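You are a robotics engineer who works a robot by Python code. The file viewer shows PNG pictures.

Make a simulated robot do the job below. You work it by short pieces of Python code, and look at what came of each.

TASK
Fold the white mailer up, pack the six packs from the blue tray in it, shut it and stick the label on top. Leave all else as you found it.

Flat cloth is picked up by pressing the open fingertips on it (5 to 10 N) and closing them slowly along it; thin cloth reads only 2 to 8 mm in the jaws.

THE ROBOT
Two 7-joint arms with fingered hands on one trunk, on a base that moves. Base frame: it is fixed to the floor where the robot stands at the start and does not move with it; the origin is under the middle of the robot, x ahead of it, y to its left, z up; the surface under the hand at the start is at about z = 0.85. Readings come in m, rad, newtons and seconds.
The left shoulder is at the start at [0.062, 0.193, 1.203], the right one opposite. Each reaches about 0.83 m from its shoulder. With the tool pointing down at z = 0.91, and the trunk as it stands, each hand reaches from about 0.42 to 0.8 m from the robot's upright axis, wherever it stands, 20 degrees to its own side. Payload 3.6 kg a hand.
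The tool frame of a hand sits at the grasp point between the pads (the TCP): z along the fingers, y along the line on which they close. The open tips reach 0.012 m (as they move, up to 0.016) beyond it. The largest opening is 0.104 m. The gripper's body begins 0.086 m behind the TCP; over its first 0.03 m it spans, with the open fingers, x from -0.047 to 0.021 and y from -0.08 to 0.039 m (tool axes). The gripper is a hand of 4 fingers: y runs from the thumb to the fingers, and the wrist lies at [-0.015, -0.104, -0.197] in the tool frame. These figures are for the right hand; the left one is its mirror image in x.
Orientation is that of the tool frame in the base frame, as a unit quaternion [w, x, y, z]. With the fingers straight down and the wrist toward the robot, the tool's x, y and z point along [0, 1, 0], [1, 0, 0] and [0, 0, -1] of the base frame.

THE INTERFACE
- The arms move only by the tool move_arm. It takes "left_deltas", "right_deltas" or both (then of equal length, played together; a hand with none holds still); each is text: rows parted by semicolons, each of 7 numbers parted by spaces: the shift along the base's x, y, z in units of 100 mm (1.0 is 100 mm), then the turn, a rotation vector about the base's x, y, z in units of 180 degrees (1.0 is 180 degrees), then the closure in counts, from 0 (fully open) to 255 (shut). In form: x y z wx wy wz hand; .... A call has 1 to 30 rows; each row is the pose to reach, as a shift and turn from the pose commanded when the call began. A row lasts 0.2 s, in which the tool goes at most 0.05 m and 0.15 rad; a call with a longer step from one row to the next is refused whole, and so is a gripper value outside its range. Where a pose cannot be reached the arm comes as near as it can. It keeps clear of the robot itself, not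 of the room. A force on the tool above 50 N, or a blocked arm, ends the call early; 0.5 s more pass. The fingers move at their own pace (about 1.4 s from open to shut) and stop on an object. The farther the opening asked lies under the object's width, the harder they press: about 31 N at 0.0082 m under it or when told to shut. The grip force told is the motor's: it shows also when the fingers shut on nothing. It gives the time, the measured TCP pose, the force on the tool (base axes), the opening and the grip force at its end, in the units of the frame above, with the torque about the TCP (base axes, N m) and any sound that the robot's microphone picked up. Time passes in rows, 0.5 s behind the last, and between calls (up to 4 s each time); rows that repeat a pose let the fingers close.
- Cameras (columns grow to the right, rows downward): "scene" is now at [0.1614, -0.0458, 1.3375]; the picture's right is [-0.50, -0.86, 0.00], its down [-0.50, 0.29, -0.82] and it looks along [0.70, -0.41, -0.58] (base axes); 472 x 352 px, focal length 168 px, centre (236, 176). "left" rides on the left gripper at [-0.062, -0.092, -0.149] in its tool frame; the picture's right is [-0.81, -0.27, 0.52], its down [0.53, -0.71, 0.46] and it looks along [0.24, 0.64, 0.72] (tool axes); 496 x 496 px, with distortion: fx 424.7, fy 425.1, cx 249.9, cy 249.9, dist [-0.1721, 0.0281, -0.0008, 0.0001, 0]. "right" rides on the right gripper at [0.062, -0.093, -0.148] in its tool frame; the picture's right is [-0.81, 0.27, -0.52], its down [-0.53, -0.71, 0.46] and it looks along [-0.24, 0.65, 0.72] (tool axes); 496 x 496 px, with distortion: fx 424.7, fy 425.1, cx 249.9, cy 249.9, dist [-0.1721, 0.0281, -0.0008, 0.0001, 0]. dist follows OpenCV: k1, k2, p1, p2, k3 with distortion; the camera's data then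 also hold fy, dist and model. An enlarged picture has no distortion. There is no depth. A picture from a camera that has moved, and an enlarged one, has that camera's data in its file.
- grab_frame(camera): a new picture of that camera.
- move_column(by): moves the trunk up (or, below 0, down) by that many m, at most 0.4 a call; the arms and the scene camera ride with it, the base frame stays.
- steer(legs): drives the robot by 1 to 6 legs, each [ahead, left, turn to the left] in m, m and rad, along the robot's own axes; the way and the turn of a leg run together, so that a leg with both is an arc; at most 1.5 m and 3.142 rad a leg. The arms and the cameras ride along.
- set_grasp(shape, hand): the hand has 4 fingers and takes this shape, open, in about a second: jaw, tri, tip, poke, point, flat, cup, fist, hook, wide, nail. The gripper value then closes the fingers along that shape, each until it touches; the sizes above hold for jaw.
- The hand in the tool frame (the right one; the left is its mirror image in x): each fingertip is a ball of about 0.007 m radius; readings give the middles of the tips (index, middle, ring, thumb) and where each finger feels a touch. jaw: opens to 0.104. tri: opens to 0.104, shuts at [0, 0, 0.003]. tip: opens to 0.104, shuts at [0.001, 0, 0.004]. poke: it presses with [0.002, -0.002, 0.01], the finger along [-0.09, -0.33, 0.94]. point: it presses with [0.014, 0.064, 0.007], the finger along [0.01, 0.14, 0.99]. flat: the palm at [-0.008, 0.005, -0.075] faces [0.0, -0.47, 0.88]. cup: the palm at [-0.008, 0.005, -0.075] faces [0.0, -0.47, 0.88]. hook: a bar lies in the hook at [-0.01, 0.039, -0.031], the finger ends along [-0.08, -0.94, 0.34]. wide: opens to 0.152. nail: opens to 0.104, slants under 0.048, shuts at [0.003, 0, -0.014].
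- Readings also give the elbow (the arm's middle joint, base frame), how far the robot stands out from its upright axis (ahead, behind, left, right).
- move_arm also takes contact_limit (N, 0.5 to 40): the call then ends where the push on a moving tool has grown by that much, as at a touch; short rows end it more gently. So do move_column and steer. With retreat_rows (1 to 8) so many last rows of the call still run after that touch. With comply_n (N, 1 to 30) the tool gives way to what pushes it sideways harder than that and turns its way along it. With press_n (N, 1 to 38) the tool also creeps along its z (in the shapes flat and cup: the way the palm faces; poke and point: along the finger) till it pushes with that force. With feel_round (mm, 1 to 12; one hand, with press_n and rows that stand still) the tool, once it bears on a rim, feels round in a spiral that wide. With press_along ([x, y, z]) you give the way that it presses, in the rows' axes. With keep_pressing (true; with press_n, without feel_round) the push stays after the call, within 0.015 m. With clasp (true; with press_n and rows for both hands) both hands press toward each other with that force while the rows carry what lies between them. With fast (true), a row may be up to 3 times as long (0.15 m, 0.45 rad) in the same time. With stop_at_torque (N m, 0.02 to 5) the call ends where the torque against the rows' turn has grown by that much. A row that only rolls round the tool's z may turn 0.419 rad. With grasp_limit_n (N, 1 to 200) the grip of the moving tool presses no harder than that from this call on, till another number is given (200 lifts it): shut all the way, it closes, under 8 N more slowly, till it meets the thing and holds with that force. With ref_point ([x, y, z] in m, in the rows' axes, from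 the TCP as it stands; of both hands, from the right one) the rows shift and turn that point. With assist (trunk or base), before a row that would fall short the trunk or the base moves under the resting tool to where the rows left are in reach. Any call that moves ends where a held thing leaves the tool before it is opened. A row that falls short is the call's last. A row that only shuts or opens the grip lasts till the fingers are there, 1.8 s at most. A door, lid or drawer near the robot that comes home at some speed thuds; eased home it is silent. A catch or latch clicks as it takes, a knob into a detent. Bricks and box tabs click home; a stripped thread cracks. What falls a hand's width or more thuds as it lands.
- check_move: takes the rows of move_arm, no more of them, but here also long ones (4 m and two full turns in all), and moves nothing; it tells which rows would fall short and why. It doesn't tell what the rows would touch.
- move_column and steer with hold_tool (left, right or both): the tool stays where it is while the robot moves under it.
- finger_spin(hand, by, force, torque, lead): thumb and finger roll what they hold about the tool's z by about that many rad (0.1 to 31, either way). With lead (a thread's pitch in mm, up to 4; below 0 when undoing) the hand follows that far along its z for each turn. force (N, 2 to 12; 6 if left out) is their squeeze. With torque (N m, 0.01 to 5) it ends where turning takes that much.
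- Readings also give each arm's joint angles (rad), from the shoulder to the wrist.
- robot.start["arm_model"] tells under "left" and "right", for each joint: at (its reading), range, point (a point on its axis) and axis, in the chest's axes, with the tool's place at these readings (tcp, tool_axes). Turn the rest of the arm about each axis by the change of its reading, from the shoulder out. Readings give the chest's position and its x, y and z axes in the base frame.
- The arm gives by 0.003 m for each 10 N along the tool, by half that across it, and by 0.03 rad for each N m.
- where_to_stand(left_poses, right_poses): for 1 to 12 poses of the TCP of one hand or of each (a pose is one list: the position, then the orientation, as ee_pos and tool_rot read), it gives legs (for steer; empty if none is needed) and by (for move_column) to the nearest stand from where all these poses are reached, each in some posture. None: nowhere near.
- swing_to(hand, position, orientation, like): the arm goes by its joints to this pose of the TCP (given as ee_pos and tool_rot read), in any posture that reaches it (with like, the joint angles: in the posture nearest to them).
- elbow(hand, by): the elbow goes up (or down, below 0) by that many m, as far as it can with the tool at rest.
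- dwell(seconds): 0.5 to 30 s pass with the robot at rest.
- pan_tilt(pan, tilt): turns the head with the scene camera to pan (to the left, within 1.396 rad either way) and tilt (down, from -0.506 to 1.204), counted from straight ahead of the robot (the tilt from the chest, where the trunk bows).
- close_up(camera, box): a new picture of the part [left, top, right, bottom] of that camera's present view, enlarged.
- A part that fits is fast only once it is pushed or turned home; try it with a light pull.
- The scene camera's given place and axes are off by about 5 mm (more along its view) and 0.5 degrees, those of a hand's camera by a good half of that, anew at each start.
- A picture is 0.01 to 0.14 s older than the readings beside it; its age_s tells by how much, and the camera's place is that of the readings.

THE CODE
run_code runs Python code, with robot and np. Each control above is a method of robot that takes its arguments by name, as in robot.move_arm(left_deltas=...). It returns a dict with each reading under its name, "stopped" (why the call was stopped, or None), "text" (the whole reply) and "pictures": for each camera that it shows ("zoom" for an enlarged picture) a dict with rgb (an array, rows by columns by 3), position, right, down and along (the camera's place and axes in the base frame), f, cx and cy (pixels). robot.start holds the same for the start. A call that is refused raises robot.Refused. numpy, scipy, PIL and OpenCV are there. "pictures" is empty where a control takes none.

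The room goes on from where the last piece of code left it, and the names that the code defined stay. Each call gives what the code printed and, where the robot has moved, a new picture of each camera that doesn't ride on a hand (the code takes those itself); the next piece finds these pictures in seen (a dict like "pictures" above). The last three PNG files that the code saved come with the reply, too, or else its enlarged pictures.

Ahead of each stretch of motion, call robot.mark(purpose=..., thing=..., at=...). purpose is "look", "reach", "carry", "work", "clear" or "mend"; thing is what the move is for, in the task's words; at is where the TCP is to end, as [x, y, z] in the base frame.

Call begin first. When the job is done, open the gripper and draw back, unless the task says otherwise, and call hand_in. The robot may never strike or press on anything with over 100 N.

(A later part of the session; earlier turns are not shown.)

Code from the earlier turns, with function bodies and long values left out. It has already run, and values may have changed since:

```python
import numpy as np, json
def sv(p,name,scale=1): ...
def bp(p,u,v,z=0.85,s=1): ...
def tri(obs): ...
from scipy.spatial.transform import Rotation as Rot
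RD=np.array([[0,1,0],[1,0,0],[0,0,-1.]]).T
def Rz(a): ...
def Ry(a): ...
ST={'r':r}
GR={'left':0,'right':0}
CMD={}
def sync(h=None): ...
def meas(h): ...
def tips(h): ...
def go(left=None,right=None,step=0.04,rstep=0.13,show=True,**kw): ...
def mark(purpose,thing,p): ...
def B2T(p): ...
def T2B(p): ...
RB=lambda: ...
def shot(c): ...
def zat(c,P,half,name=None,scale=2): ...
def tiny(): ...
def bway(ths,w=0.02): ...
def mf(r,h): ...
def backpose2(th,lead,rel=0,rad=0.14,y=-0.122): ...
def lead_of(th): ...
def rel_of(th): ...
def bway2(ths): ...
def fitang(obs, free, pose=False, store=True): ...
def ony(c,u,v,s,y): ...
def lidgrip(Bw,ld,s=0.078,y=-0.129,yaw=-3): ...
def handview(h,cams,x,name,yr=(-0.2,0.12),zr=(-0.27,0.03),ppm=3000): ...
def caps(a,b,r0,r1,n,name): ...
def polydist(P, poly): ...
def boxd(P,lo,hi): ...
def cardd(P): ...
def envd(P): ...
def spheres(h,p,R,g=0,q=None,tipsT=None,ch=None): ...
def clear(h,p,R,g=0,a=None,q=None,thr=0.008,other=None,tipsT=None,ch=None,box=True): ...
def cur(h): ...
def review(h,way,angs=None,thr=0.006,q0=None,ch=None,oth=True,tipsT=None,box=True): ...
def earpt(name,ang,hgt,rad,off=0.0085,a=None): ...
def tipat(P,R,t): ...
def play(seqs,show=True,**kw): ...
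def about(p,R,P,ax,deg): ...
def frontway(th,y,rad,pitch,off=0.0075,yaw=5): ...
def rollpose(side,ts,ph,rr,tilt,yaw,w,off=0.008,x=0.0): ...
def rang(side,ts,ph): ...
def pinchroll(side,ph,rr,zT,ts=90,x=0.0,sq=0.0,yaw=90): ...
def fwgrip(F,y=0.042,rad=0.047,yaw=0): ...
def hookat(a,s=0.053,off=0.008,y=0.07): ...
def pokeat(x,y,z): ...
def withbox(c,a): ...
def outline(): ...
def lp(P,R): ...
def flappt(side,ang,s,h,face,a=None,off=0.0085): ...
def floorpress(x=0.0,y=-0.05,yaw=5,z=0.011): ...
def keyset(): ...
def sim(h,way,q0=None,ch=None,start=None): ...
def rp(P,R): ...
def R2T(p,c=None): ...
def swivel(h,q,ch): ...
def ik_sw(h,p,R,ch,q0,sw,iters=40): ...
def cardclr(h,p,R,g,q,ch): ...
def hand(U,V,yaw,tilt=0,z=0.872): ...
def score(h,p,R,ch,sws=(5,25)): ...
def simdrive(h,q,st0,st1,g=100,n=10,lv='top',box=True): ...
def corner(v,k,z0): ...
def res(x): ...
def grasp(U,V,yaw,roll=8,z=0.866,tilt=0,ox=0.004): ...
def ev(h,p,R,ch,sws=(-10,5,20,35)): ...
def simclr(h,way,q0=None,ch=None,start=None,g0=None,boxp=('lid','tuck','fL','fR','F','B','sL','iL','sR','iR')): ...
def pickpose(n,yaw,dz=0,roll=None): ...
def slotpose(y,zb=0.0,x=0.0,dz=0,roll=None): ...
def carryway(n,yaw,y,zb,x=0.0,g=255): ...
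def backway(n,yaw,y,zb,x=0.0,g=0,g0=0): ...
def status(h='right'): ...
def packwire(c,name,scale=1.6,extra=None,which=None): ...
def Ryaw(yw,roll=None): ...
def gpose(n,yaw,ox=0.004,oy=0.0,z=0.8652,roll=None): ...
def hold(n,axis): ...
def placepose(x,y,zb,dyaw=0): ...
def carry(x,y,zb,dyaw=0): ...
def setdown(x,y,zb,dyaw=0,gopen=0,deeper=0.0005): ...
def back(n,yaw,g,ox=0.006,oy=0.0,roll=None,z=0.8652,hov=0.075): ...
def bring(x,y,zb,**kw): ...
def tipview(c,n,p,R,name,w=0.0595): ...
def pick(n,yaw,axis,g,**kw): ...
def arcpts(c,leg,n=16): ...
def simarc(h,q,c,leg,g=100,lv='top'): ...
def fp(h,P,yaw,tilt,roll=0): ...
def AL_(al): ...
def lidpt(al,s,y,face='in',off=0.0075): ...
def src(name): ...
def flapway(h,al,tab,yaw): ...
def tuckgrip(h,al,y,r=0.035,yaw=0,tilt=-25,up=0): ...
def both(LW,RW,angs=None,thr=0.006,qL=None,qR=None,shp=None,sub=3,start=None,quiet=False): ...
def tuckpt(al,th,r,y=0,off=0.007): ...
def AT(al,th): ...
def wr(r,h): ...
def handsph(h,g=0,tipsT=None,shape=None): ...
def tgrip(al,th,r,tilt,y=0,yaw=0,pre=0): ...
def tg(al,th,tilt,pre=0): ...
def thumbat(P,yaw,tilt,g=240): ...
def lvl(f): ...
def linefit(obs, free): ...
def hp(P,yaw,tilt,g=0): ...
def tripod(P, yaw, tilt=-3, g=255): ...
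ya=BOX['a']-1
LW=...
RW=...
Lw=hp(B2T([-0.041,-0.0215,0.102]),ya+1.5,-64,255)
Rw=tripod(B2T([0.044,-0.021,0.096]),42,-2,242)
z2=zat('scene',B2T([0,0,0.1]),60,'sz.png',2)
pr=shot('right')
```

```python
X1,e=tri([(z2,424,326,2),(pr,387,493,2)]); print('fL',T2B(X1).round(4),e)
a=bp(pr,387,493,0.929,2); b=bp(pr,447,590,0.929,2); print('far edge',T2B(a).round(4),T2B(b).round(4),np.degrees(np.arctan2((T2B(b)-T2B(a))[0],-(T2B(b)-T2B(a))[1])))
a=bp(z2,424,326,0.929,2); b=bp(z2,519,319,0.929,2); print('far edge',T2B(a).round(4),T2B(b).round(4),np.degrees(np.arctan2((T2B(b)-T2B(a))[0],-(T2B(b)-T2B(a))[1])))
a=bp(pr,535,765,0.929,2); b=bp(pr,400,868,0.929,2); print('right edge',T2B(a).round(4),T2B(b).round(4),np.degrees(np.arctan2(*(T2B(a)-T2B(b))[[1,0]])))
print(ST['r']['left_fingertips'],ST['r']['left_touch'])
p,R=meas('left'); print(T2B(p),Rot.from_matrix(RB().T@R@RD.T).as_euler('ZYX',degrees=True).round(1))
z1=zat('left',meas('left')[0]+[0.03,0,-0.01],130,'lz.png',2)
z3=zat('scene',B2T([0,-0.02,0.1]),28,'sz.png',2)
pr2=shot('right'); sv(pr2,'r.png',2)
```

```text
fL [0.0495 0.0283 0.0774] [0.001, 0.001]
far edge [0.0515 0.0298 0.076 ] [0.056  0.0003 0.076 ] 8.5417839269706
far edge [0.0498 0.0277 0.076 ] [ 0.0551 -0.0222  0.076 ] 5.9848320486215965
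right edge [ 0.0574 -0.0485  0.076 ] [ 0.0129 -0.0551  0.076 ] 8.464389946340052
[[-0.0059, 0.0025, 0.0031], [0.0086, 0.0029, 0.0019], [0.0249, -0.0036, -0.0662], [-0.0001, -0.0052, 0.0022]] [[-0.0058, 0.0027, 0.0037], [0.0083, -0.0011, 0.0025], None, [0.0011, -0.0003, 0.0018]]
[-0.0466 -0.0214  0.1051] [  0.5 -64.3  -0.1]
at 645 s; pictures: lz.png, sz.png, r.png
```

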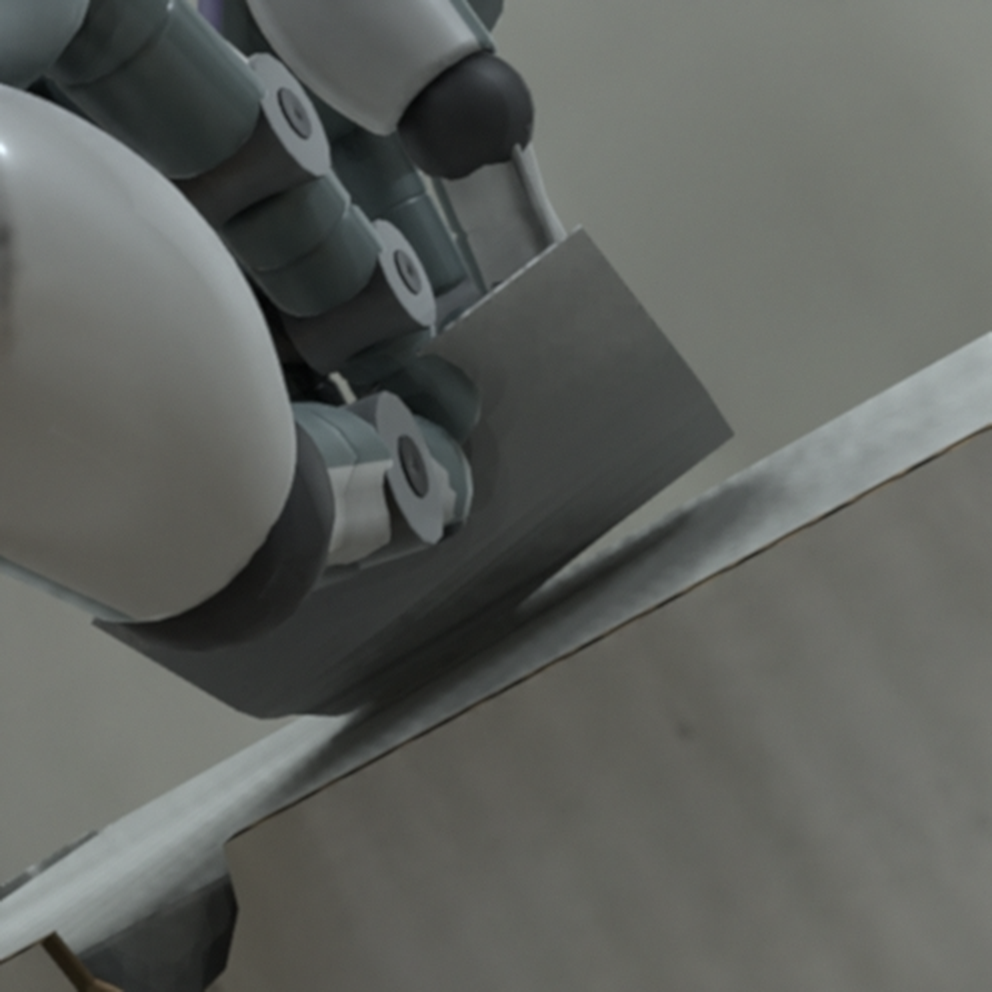

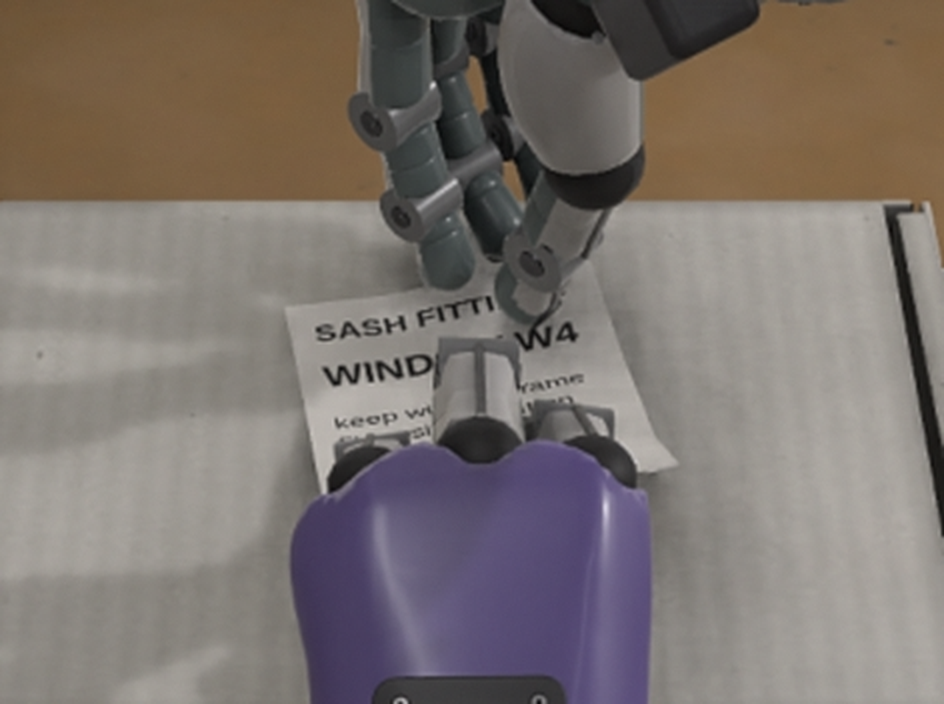

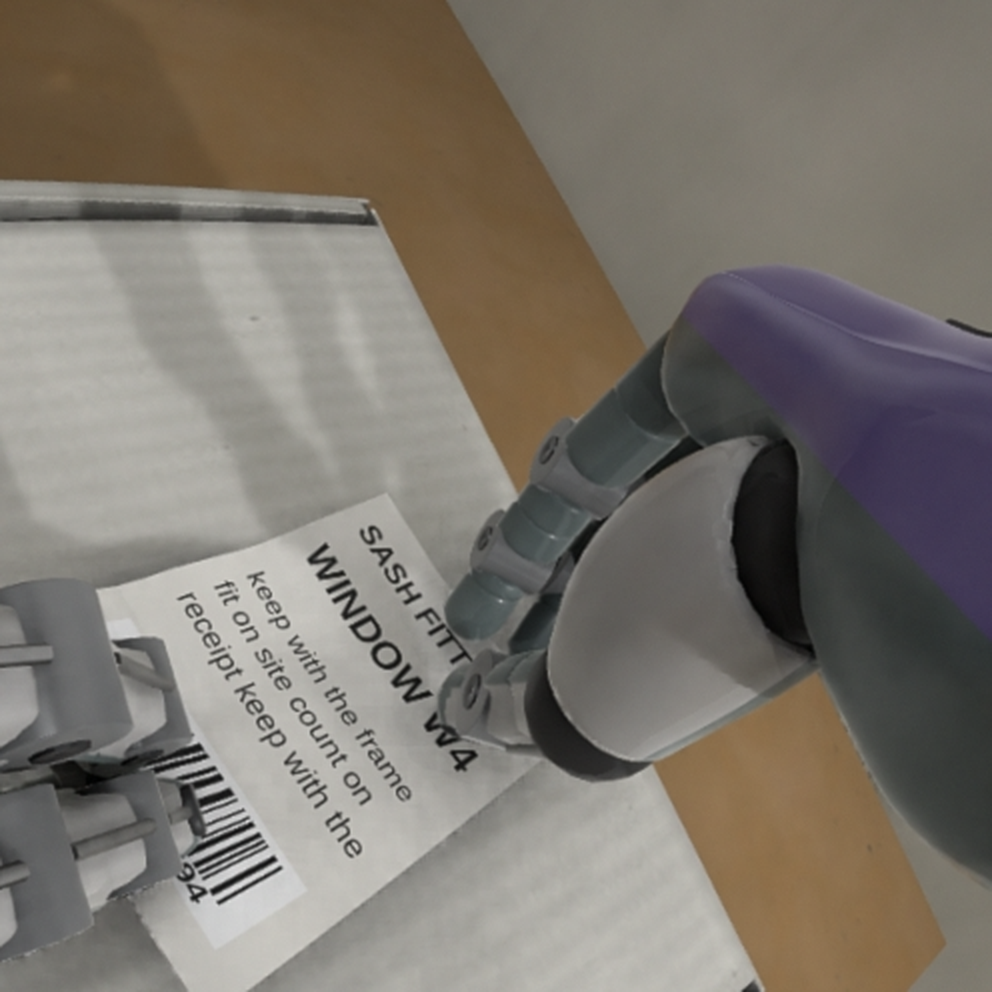

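```python
Lw=hp(B2T([-0.041,-0.0215,0.102]),ya+1.5-5,-64,255)
RwNow=(CMD['right'][0],CMD['right'][1],GR['right'])
both([Lw],[RwNow],thr=0.02)
mark('mend','label',Lw[0])
r=go(left=[Lw],step=0.008,rstep=0.025,grasp_limit_n=8)
print(ST['r']['left_fingertips'])
z1=zat('left',meas('left')[0]+[0.03,0,-0.01],130,'lz.png',2)
z3=zat('scene',B2T([0,-0.02,0.1]),28,'sz.png',2)
pr=shot('right'); sv(pr,'r.png',2)
```

```text
0 L [-0.044 -0.021  0.103] m0.60 {'disp:forearm': 23, 'F:thenar': 18, 'F:thumb': 17, 'lid:thenar': 18, 'lid:thumb': 8, 'lid:thumbTip': 7, 'tuck:thenar': 18, 'tuck:thumb': 12} | R [ 0.041 -0.021  0.1  ] m0.55 {'lid:index': 15, 'lid:indexTip': 10, 'lid:middle': 17, 'lid:middleTip': 10, 'lid:ring': 19, 'lid:ringTip': 14, 'lid:thumb': 17, 'lid:thumbTip': 10} 
  >> left_touch: [[-0.0086, -0.0003, 0.0036], [0.0098, -0.0019, 0.0018], -, [0.0007, -0.0011, 0.0023]]
  >> left joints allow a turn about the tool's z of: [2.269, -2.443]
  >> stops so far: 1
t 646.1 stopped None
L p [0.3257 0.1774 0.9583] F [-0.2  0.2  0. ] w 0.0002 g 8.2 q [ 1.12  0.38 -1.63  1.55 -1.   -1.37  1.94] elb [0.01 0.45 1.06]
R p [0.411  0.1844 0.9527] F [ 0.3  0.2 -0.3] w 0.0033 g 0.1 q [ 1.72  0.18 -1.72  0.82  1.72 -0.67 -0.23] elb [ 0.1  -0.05  1.21]
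[[-0.0075, 0.0027, 0.0037], [0.0104, 0.0026, 0.0017], [0.0249, -0.0036, -0.0662], [-0.0013, -0.0064, 0.0017]]
at 646 s; pictures: scene, lz.png, sz.png, r.png
```

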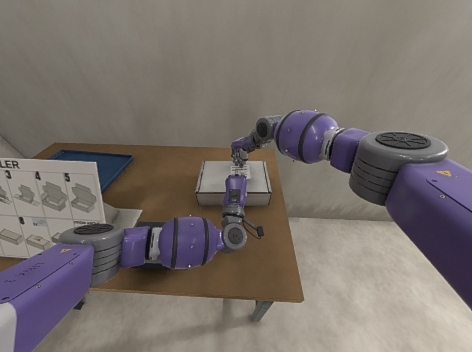

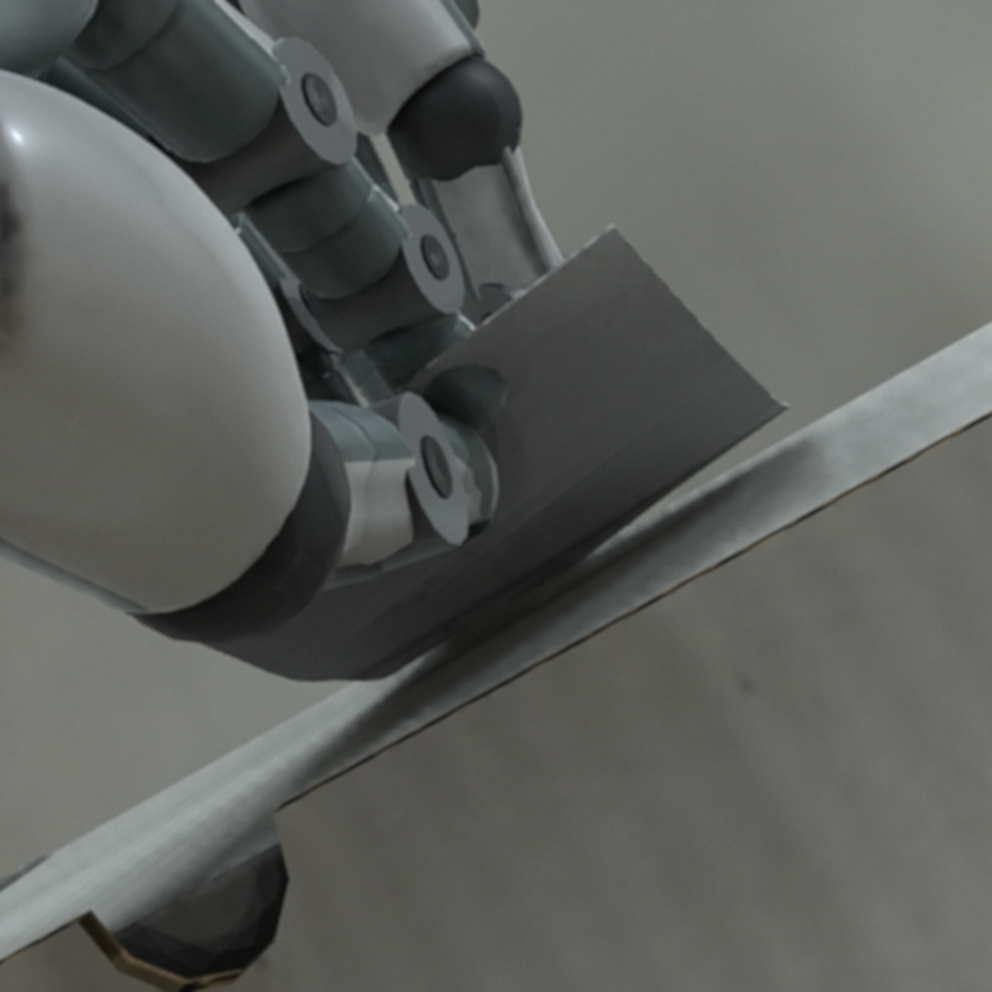

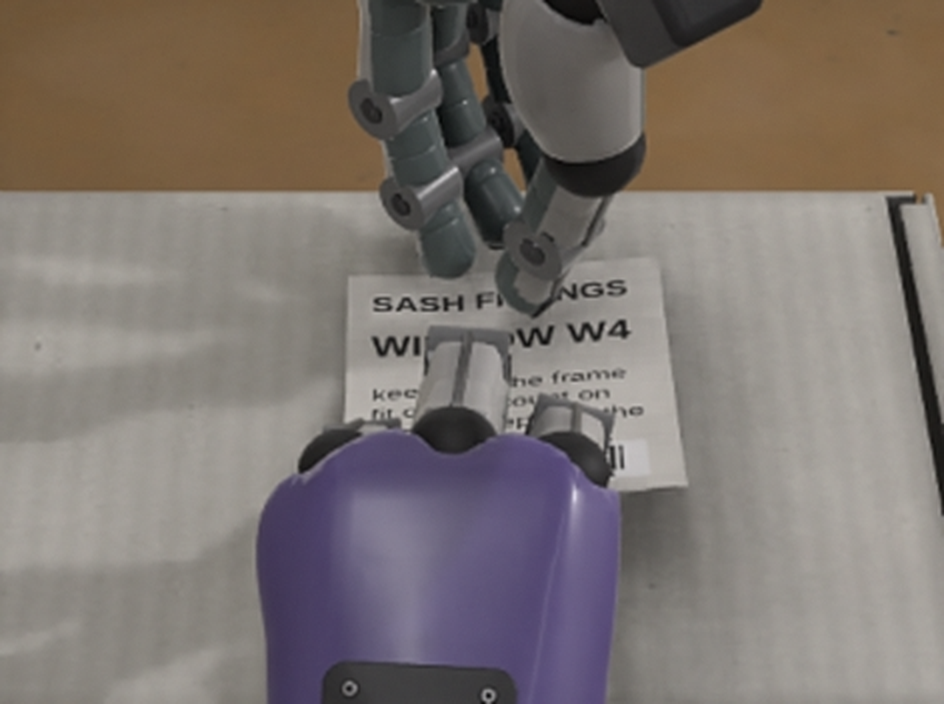

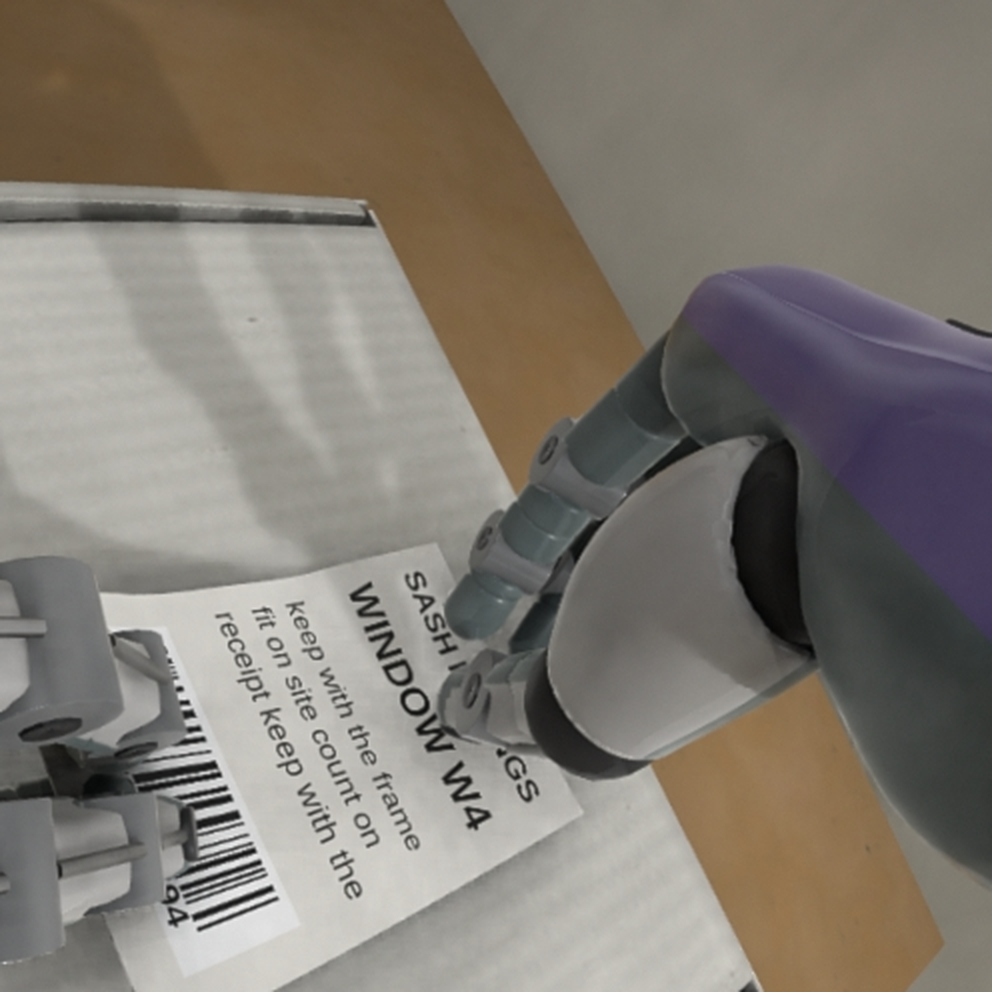

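```python
fL,e=tri([(z3,349,276,2),(pr,438,543,2)]); print('fL',T2B(fL).round(4),e)
fR,e=tri([(z3,658,257,2),(pr,582,812,2),(z1,789,405,2)]); print('fR',T2B(fR).round(4),e)
nR,e=tri([(z3,688,486,2),(z1,612,225,2)]); print('nR',T2B(nR).round(4),e)
d=T2B(fR)-T2B(nR); print('yaw',np.degrees(np.arctan2(d[1],d[0])),np.linalg.norm(d))
d=T2B(fR)-T2B(fL); print('yaw2',np.degrees(np.arctan2(d[0],-d[1])),'roll',np.degrees(np.arctan2(d[2],-d[1])),np.linalg.norm(d))
```

```text
fL [0.06   0.0127 0.0749] [0.0009, 0.0009]
fR [ 0.0583 -0.0628  0.082 ] [0.0014, 0.001, 0.0016]
nR [-0.0526 -0.0594  0.1104] [0.0015, 0.0015]
yaw -1.743545583233722 0.11449537268724662
yaw2 -1.263443800173258 roll 5.357023739021878 0.07582986532458405
at 646 s; pictures: none, as the robot has not moved
```

```python
w=tripod(B2T([0.042,-0.023,0.087]),42,-2,242)
mark('work','label',tripod(B2T([0.042,-0.023,0.083]),42,-2,242)[0])
r=go(right=[w]*6,press_n=8,press_along=[0,0,-1],keep_pressing=True)
sync('right'); print(T2B(tips('right')).round(4))
z1=zat('left',meas('left')[0]+[0.03,0,-0.01],130,'lz.png',2)
z3=zat('scene',B2T([0,-0.02,0.1]),28,'sz.png',2)
pr=shot('right'); sv(pr,'r.png',2)
```

```text
>> left_mean force: [0.43, -0.33, -0.2]
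  >> left_touch: [[-0.0076, -0.0017, 0.002], [0.0098, -0.0014, 0.0035], -, [-0.0005, -0.0004, 0.0027]]
  >> right_mean force: [-0.71, -0.6, 6.27]
  >> right_still pressing with: 8
  >> right_touch: [-, [-0.0083, 0.0054, 0.0114], -, -]
  >> right joints allow a turn about the tool's z of: [0.0, -0.175]
  >> stops so far: 1
t 647.8 stopped None
L p [0.3255 0.1775 0.9581] F [-0.9 -0.6 -0.1] w 0.0004 g 8.4 q [ 1.12  0.38 -1.63  1.54 -1.   -1.37  1.94] elb [0.01 0.45 1.06]
R p [0.4093 0.1814 0.9412] F [-0.3 -0.5  4.3] w 0.0067 g 12.1 q [ 1.7   0.18 -1.71  0.8   1.72 -0.65 -0.24] elb [ 0.1  -0.05  1.21]
[[ 0.0359 -0.0156  0.0862]
 [ 0.0492 -0.026   0.0848]
 [ 0.0613 -0.0355  0.0891]
 [ 0.0319 -0.0265  0.0869]]
at 648 s; pictures: scene, lz.png, sz.png, r.png
```

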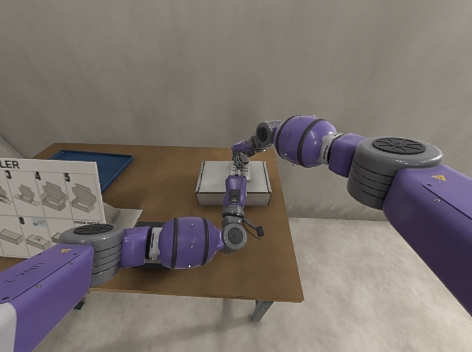

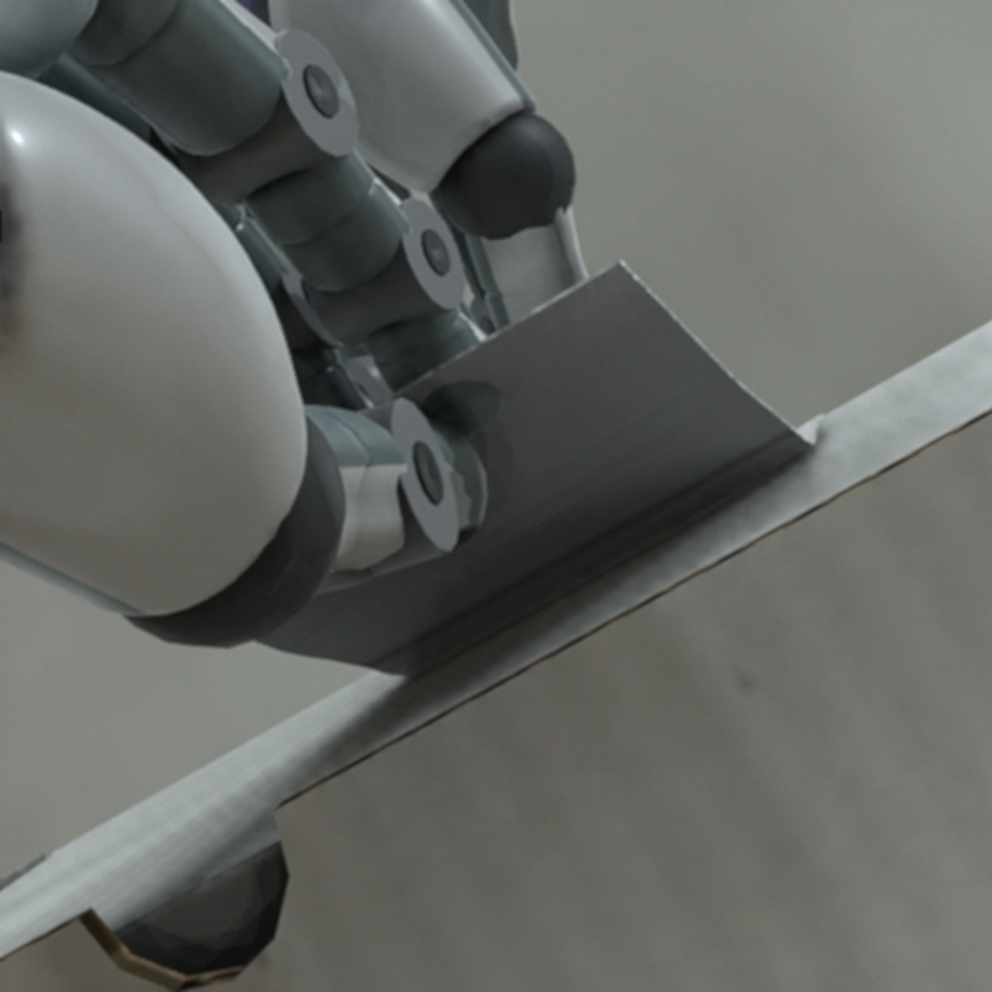

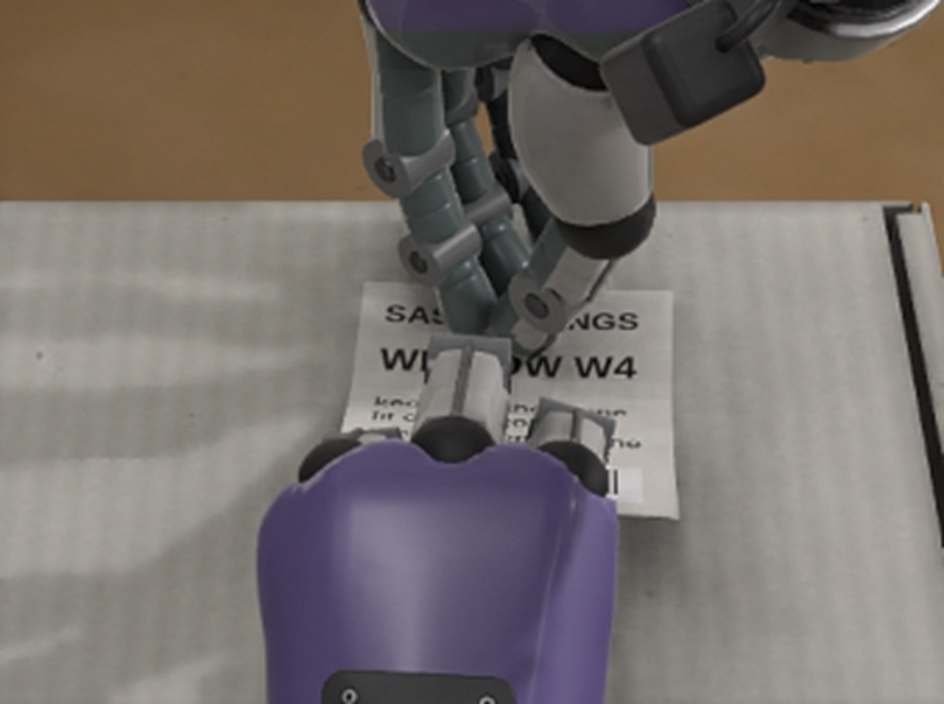

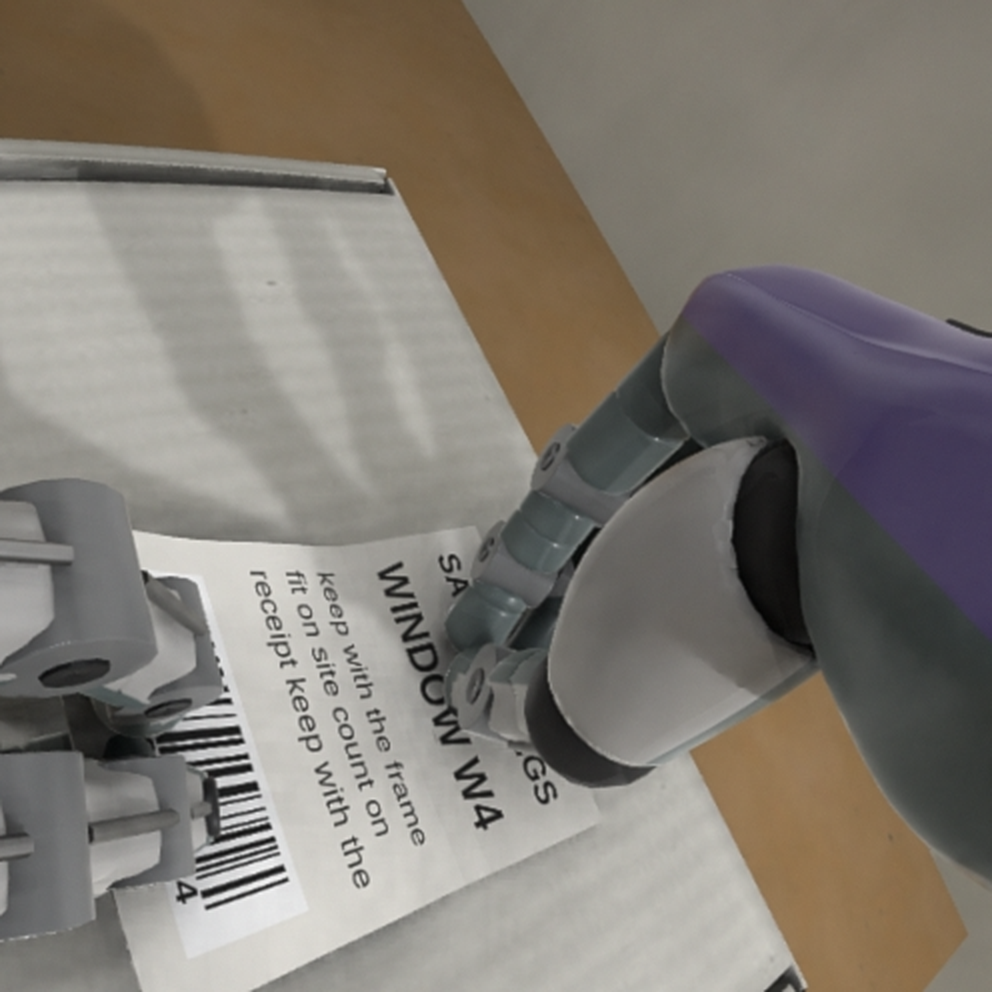

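```python
fL,e=tri([(z3,364,282,2),(pr,474,525,2)]); print('fL',T2B(fL).round(4),e)
fR,e=tri([(z3,672,290,2),(pr,597,825,2)]); print('fR',T2B(fR).round(4),e)
nR,e=tri([(z3,678,519,2),(z1,622,261,2)]); print('nR',T2B(nR).round(4),e)
d=T2B(fR)-T2B(nR); print('yaw',np.degrees(np.arctan2(d[1],d[0])),np.linalg.norm(d))
d=T2B(fR)-T2B(fL); print('yaw2',np.degrees(np.arctan2(d[0],-d[1])),np.linalg.norm(d))
a=T2B(bp(z3,364,282,0.929,2)); b=T2B(bp(z3,672,290,0.929,2)); print('scene label',a.round(4),b.round(4),np.degrees(np.arctan2((b-a)[0],-(b-a)[1])))
a=T2B(bp(z3,5,202,0.929,2)); b=T2B(bp(z3,880,204,0.929,2)); print('scene lid back',a.round(4),b.round(4),np.degrees(np.arctan2((b-a)[0],-(b-a)[1])))
yh=ya+1.5-5
def lthumb(P,yaw,tilt,g=240):
    R=RB()@Rz(yaw)@Ry(tilt)@RD; return (P-R@np.array([0,-0.0105,0.003]),R,g)
LW=[hp(B2T([-0.042,-0.0215,0.1055]),yh,-64,222),hp(B2T([-0.062,-0.0215,0.108]),yh,-64,215),hp(B2T([-0.085,-0.0215,0.112]),yh,-63,215)]
LW2=[hp(B2T([-0.088,0.02,0.122]),yh-8,-56,228),lthumb(B2T([-0.06,0.07,0.108]),-22,-46,240),lthumb(B2T([-0.045,0.085,0.092]),-28,-42,240)]
RwNow=(CMD['right'][0],CMD['right'][1],GR['right'])
qL,qR=both(LW+LW2,[RwNow]*6,thr=0.015)
```

```text
fL [0.0566 0.0087 0.0781] [0.0005, 0.0005]
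fR [ 0.0461 -0.0665  0.0833] [0.0003, 0.0003]
nR [-0.0556 -0.058   0.1058] [0.0012, 0.0012]
yaw -4.7531675132555735 0.10445062053740892
yaw2 -7.986494418703215 0.07609299947026221
scene label [0.0585 0.0085 0.076 ] [ 0.0547 -0.0678  0.076 ] -2.7911482912401056
scene lid back [0.091  0.1007 0.076 ] [ 0.0883 -0.1238  0.076 ] -0.6808138510355749
0 L [-0.045 -0.021  0.107] m0.65 {'disp:forearm': 23, 'lid:thumb': 6, 'lid:thumbTip': 4, 'tuck:thumb': 11} | R [ 0.036 -0.023  0.088] m0.57 {'lid:index': 4, 'lid:indexTip': -2, 'lid:middle': 5, 'lid:middleTip': -2, 'lid:ring': 8, 'lid:ringTip': 3, 'lid:thumb': 5, 'lid:thumbTip': -2} 
1 L [-0.065 -0.021  0.109] m0.61 {'disp:forearm': 23, 'lid:thumb': 6, 'lid:thumbTip': 5, 'tuck:thumb': 9, 'F:thumb': 14, 'tuck:thumbTip': 11} | R [ 0.036 -0.023  0.088] m0.57 {'lid:index': 4, 'lid:indexTip': -2, 'lid:middle': 5, 'lid:middleTip': -2, 'lid:ring': 8, 'lid:ringTip': 3, 'lid:thumb': 5, 'lid:thumbTip': -2} 
2 L [-0.088 -0.021  0.113] m0.56 {'disp:forearm': 23, 'F:thumb': 14, 'lid:thumb': 8, 'lid:thumbTip': 6, 'tuck:thumb': 10, 'tuck:thumbTip': 8, 'F:thumbTip': 14} | R [ 0.036 -0.023  0.088] m0.57 {'lid:index': 4, 'lid:indexTip': -2, 'lid:middle': 5, 'lid:middleTip': -2, 'lid:ring': 8, 'lid:ringTip': 3, 'lid:thumb': 5, 'lid:thumbTip': -2} 
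3 L [-0.09   0.021  0.124] m0.59 {'disp:forearm': 26} | R [ 0.036 -0.023  0.088] m0.57 {'lid:index': 4, 'lid:indexTip': -2, 'lid:middle': 5, 'lid:middleTip': -2, 'lid:ring': 8, 'lid:ringTip': 3, 'lid:thumb': 5, 'lid:thumbTip': -2} 
4 L [-0.055  0.068  0.118] m0.58 {} | R [ 0.036 -0.023  0.088] m0.57 {'lid:index': 4, 'lid:indexTip': -2, 'lid:middle': 5, 'lid:middleTip': -2, 'lid:ring': 8, 'lid:ringTip': 3, 'lid:thumb': 5, 'lid:thumbTip': -2} 
5 L [-0.04   0.082  0.101] m0.65 {'lid:thumbTip': 4, 'lid:thumb': 8} | R [ 0.036 -0.023  0.088] m0.57 {'lid:index': 4, 'lid:indexTip': -2, 'lid:middle': 5, 'lid:middleTip': -2, 'lid:ring': 8, 'lid:ringTip': 3, 'lid:thumb': 5, 'lid:thumbTip': -2}
at 648 s; pictures: none, as the robot has not moved
```

```python
mark('clear','label',LW[-1][0])
r=go(left=[LW[0]]+LW,step=0.012,grasp_limit_n=200)
print(T2B(tips('left')).round(4))
z1=zat('left',B2T([-0.04,-0.025,0.085]),150,'lz.png',2)
z3=zat('scene',B2T([0,-0.02,0.1]),40,'sz.png',2)
pr=shot('right'); sv(pr,'r.png',2)
```

```text
>> left_touch: [-, -, -, [0.0003, -0.0035, 0.0034]]
  >> right_still pressing with: 8
  >> right_touch: [[0.0102, 0.0091, 0.0116], -, -, [0.0035, -0.0086, 0.0109]]
  >> left joints allow a turn about the tool's z of: [2.269, -2.269]
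  >> stops so far: 1
  >> stopped in row 2 (right hand): the held thing left the tool; the commanded pose is now the measured one
t 648.5 stopped stopped in row 2 (right hand): the held thing left the tool; the commanded pose is now the measured one
L p [0.3254 0.1781 0.9582] F [ 1.  -0.5  0.3] w 0.0045 g 0.1 q [ 1.14  0.38 -1.65  1.55 -0.98 -1.38  1.95] elb [0.01 0.44 1.06]
R p [0.4102 0.1829 0.9419] F [1.7 0.5 6.4] w 0.0038 g 0.0 q [ 1.7   0.18 -1.71  0.8   1.72 -0.65 -0.24] elb [ 0.1  -0.05  1.21]
[[-0.0429 -0.0299  0.1095]
 [-0.0418 -0.0118  0.1095]
 [-0.1072  0.0089  0.1309]
 [-0.0504 -0.0204  0.0965]]
at 649 s; pictures: scene, lz.png, sz.png, r.png
```

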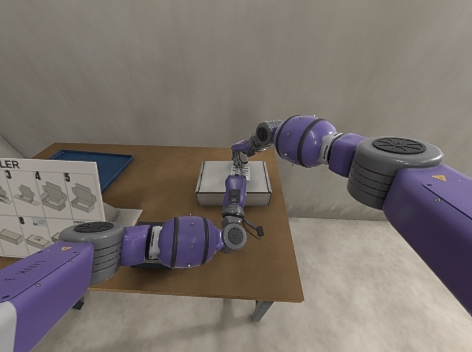

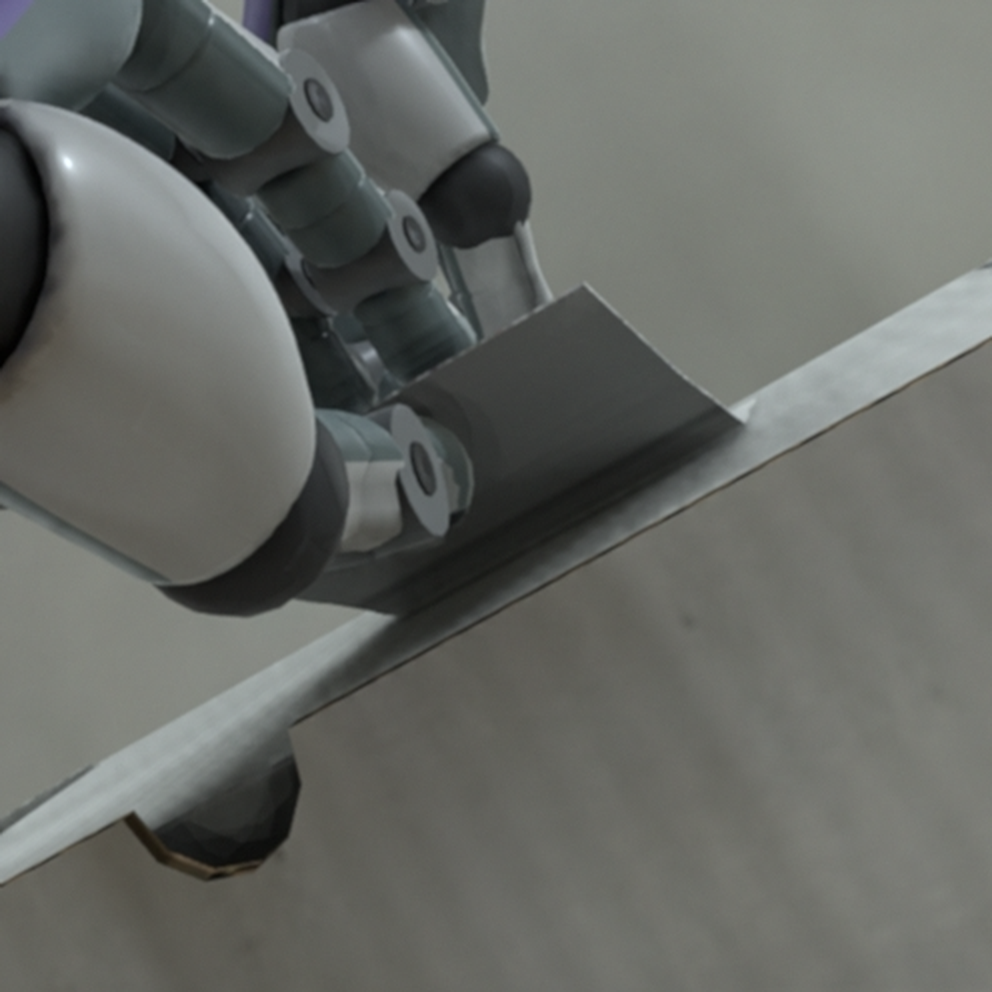

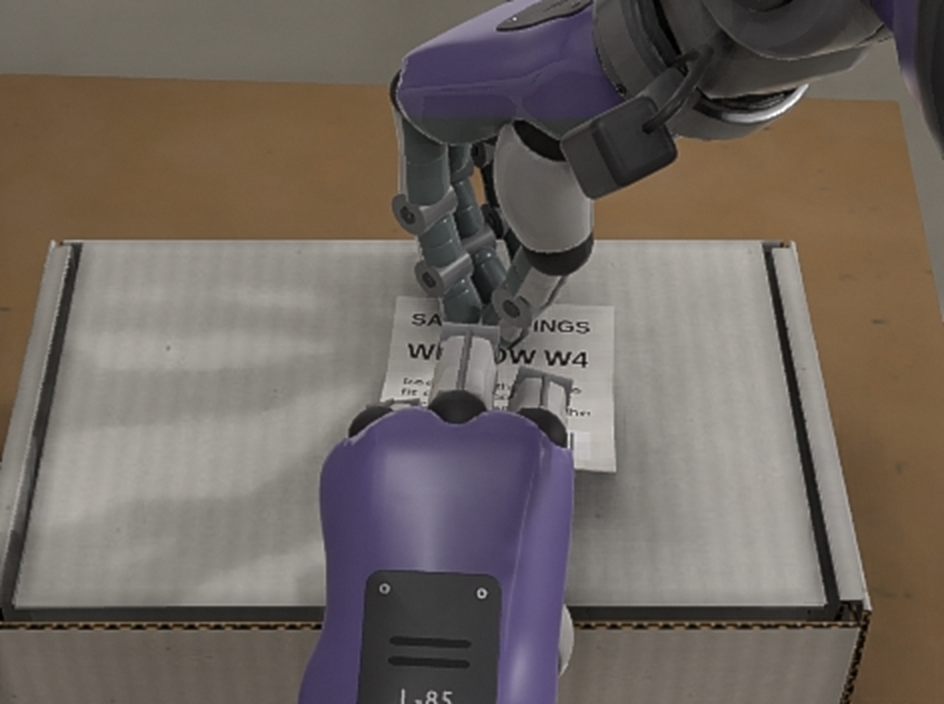

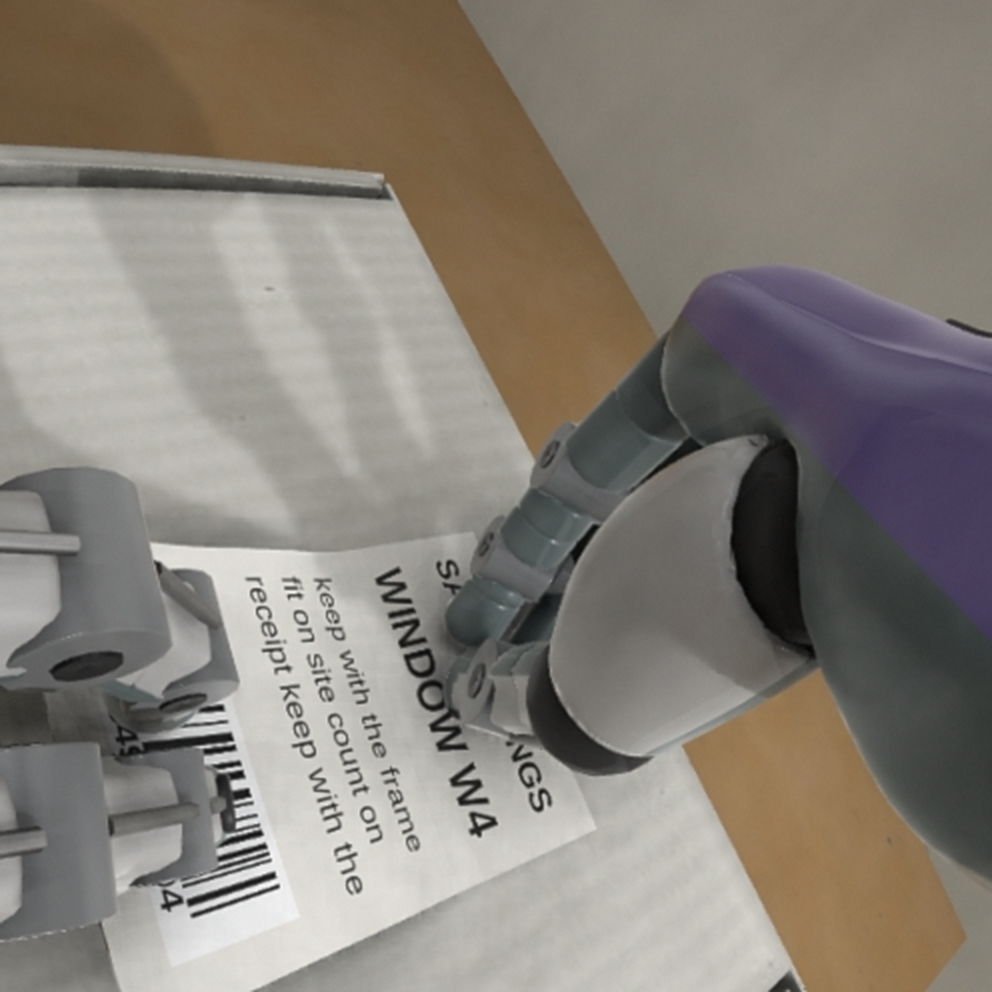

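```python
sync()
r=go(left=LW,step=0.012)
print(T2B(tips('left')).round(4))
z1=zat('left',B2T([-0.04,-0.025,0.085]),150,'lz.png',2)
z3=zat('scene',B2T([0,-0.02,0.1]),40,'sz.png',2)
pr=shot('right'); sv(pr,'r.png',2)
```

```text
>> left_touch: [-, -, -, [-0.0004, -0.0057, 0.0013]]
  >> right_still pressing with: 8
  >> right_touch: [-, -, -, [0.0016, -0.0149, 0.0124]]
  >> left joints allow a turn about the tool's z of: [5.585, -2.443]
  >> stops so far: 1
t 650.2 stopped None
L p [0.2871 0.1739 0.9672] F [ 1.5  0.1 -0.4] w 0.0177 g 0.0 q [ 1.1   0.43 -1.65  1.71 -1.   -1.45  1.85] elb [0.   0.46 1.05]
R p [0.4082 0.1817 0.943 ] F [-2.7 -0.7  4.7] w 0.0056 g 0.0 q [ 1.7   0.18 -1.71  0.81  1.71 -0.66 -0.24] elb [ 0.1  -0.05  1.21]
[[-0.0771 -0.0309  0.1263]
 [-0.0763 -0.0144  0.1257]
 [-0.1366  0.0075  0.1331]
 [-0.0914 -0.0216  0.1005]]
at 650 s; pictures: scene, lz.png, sz.png, r.png
```

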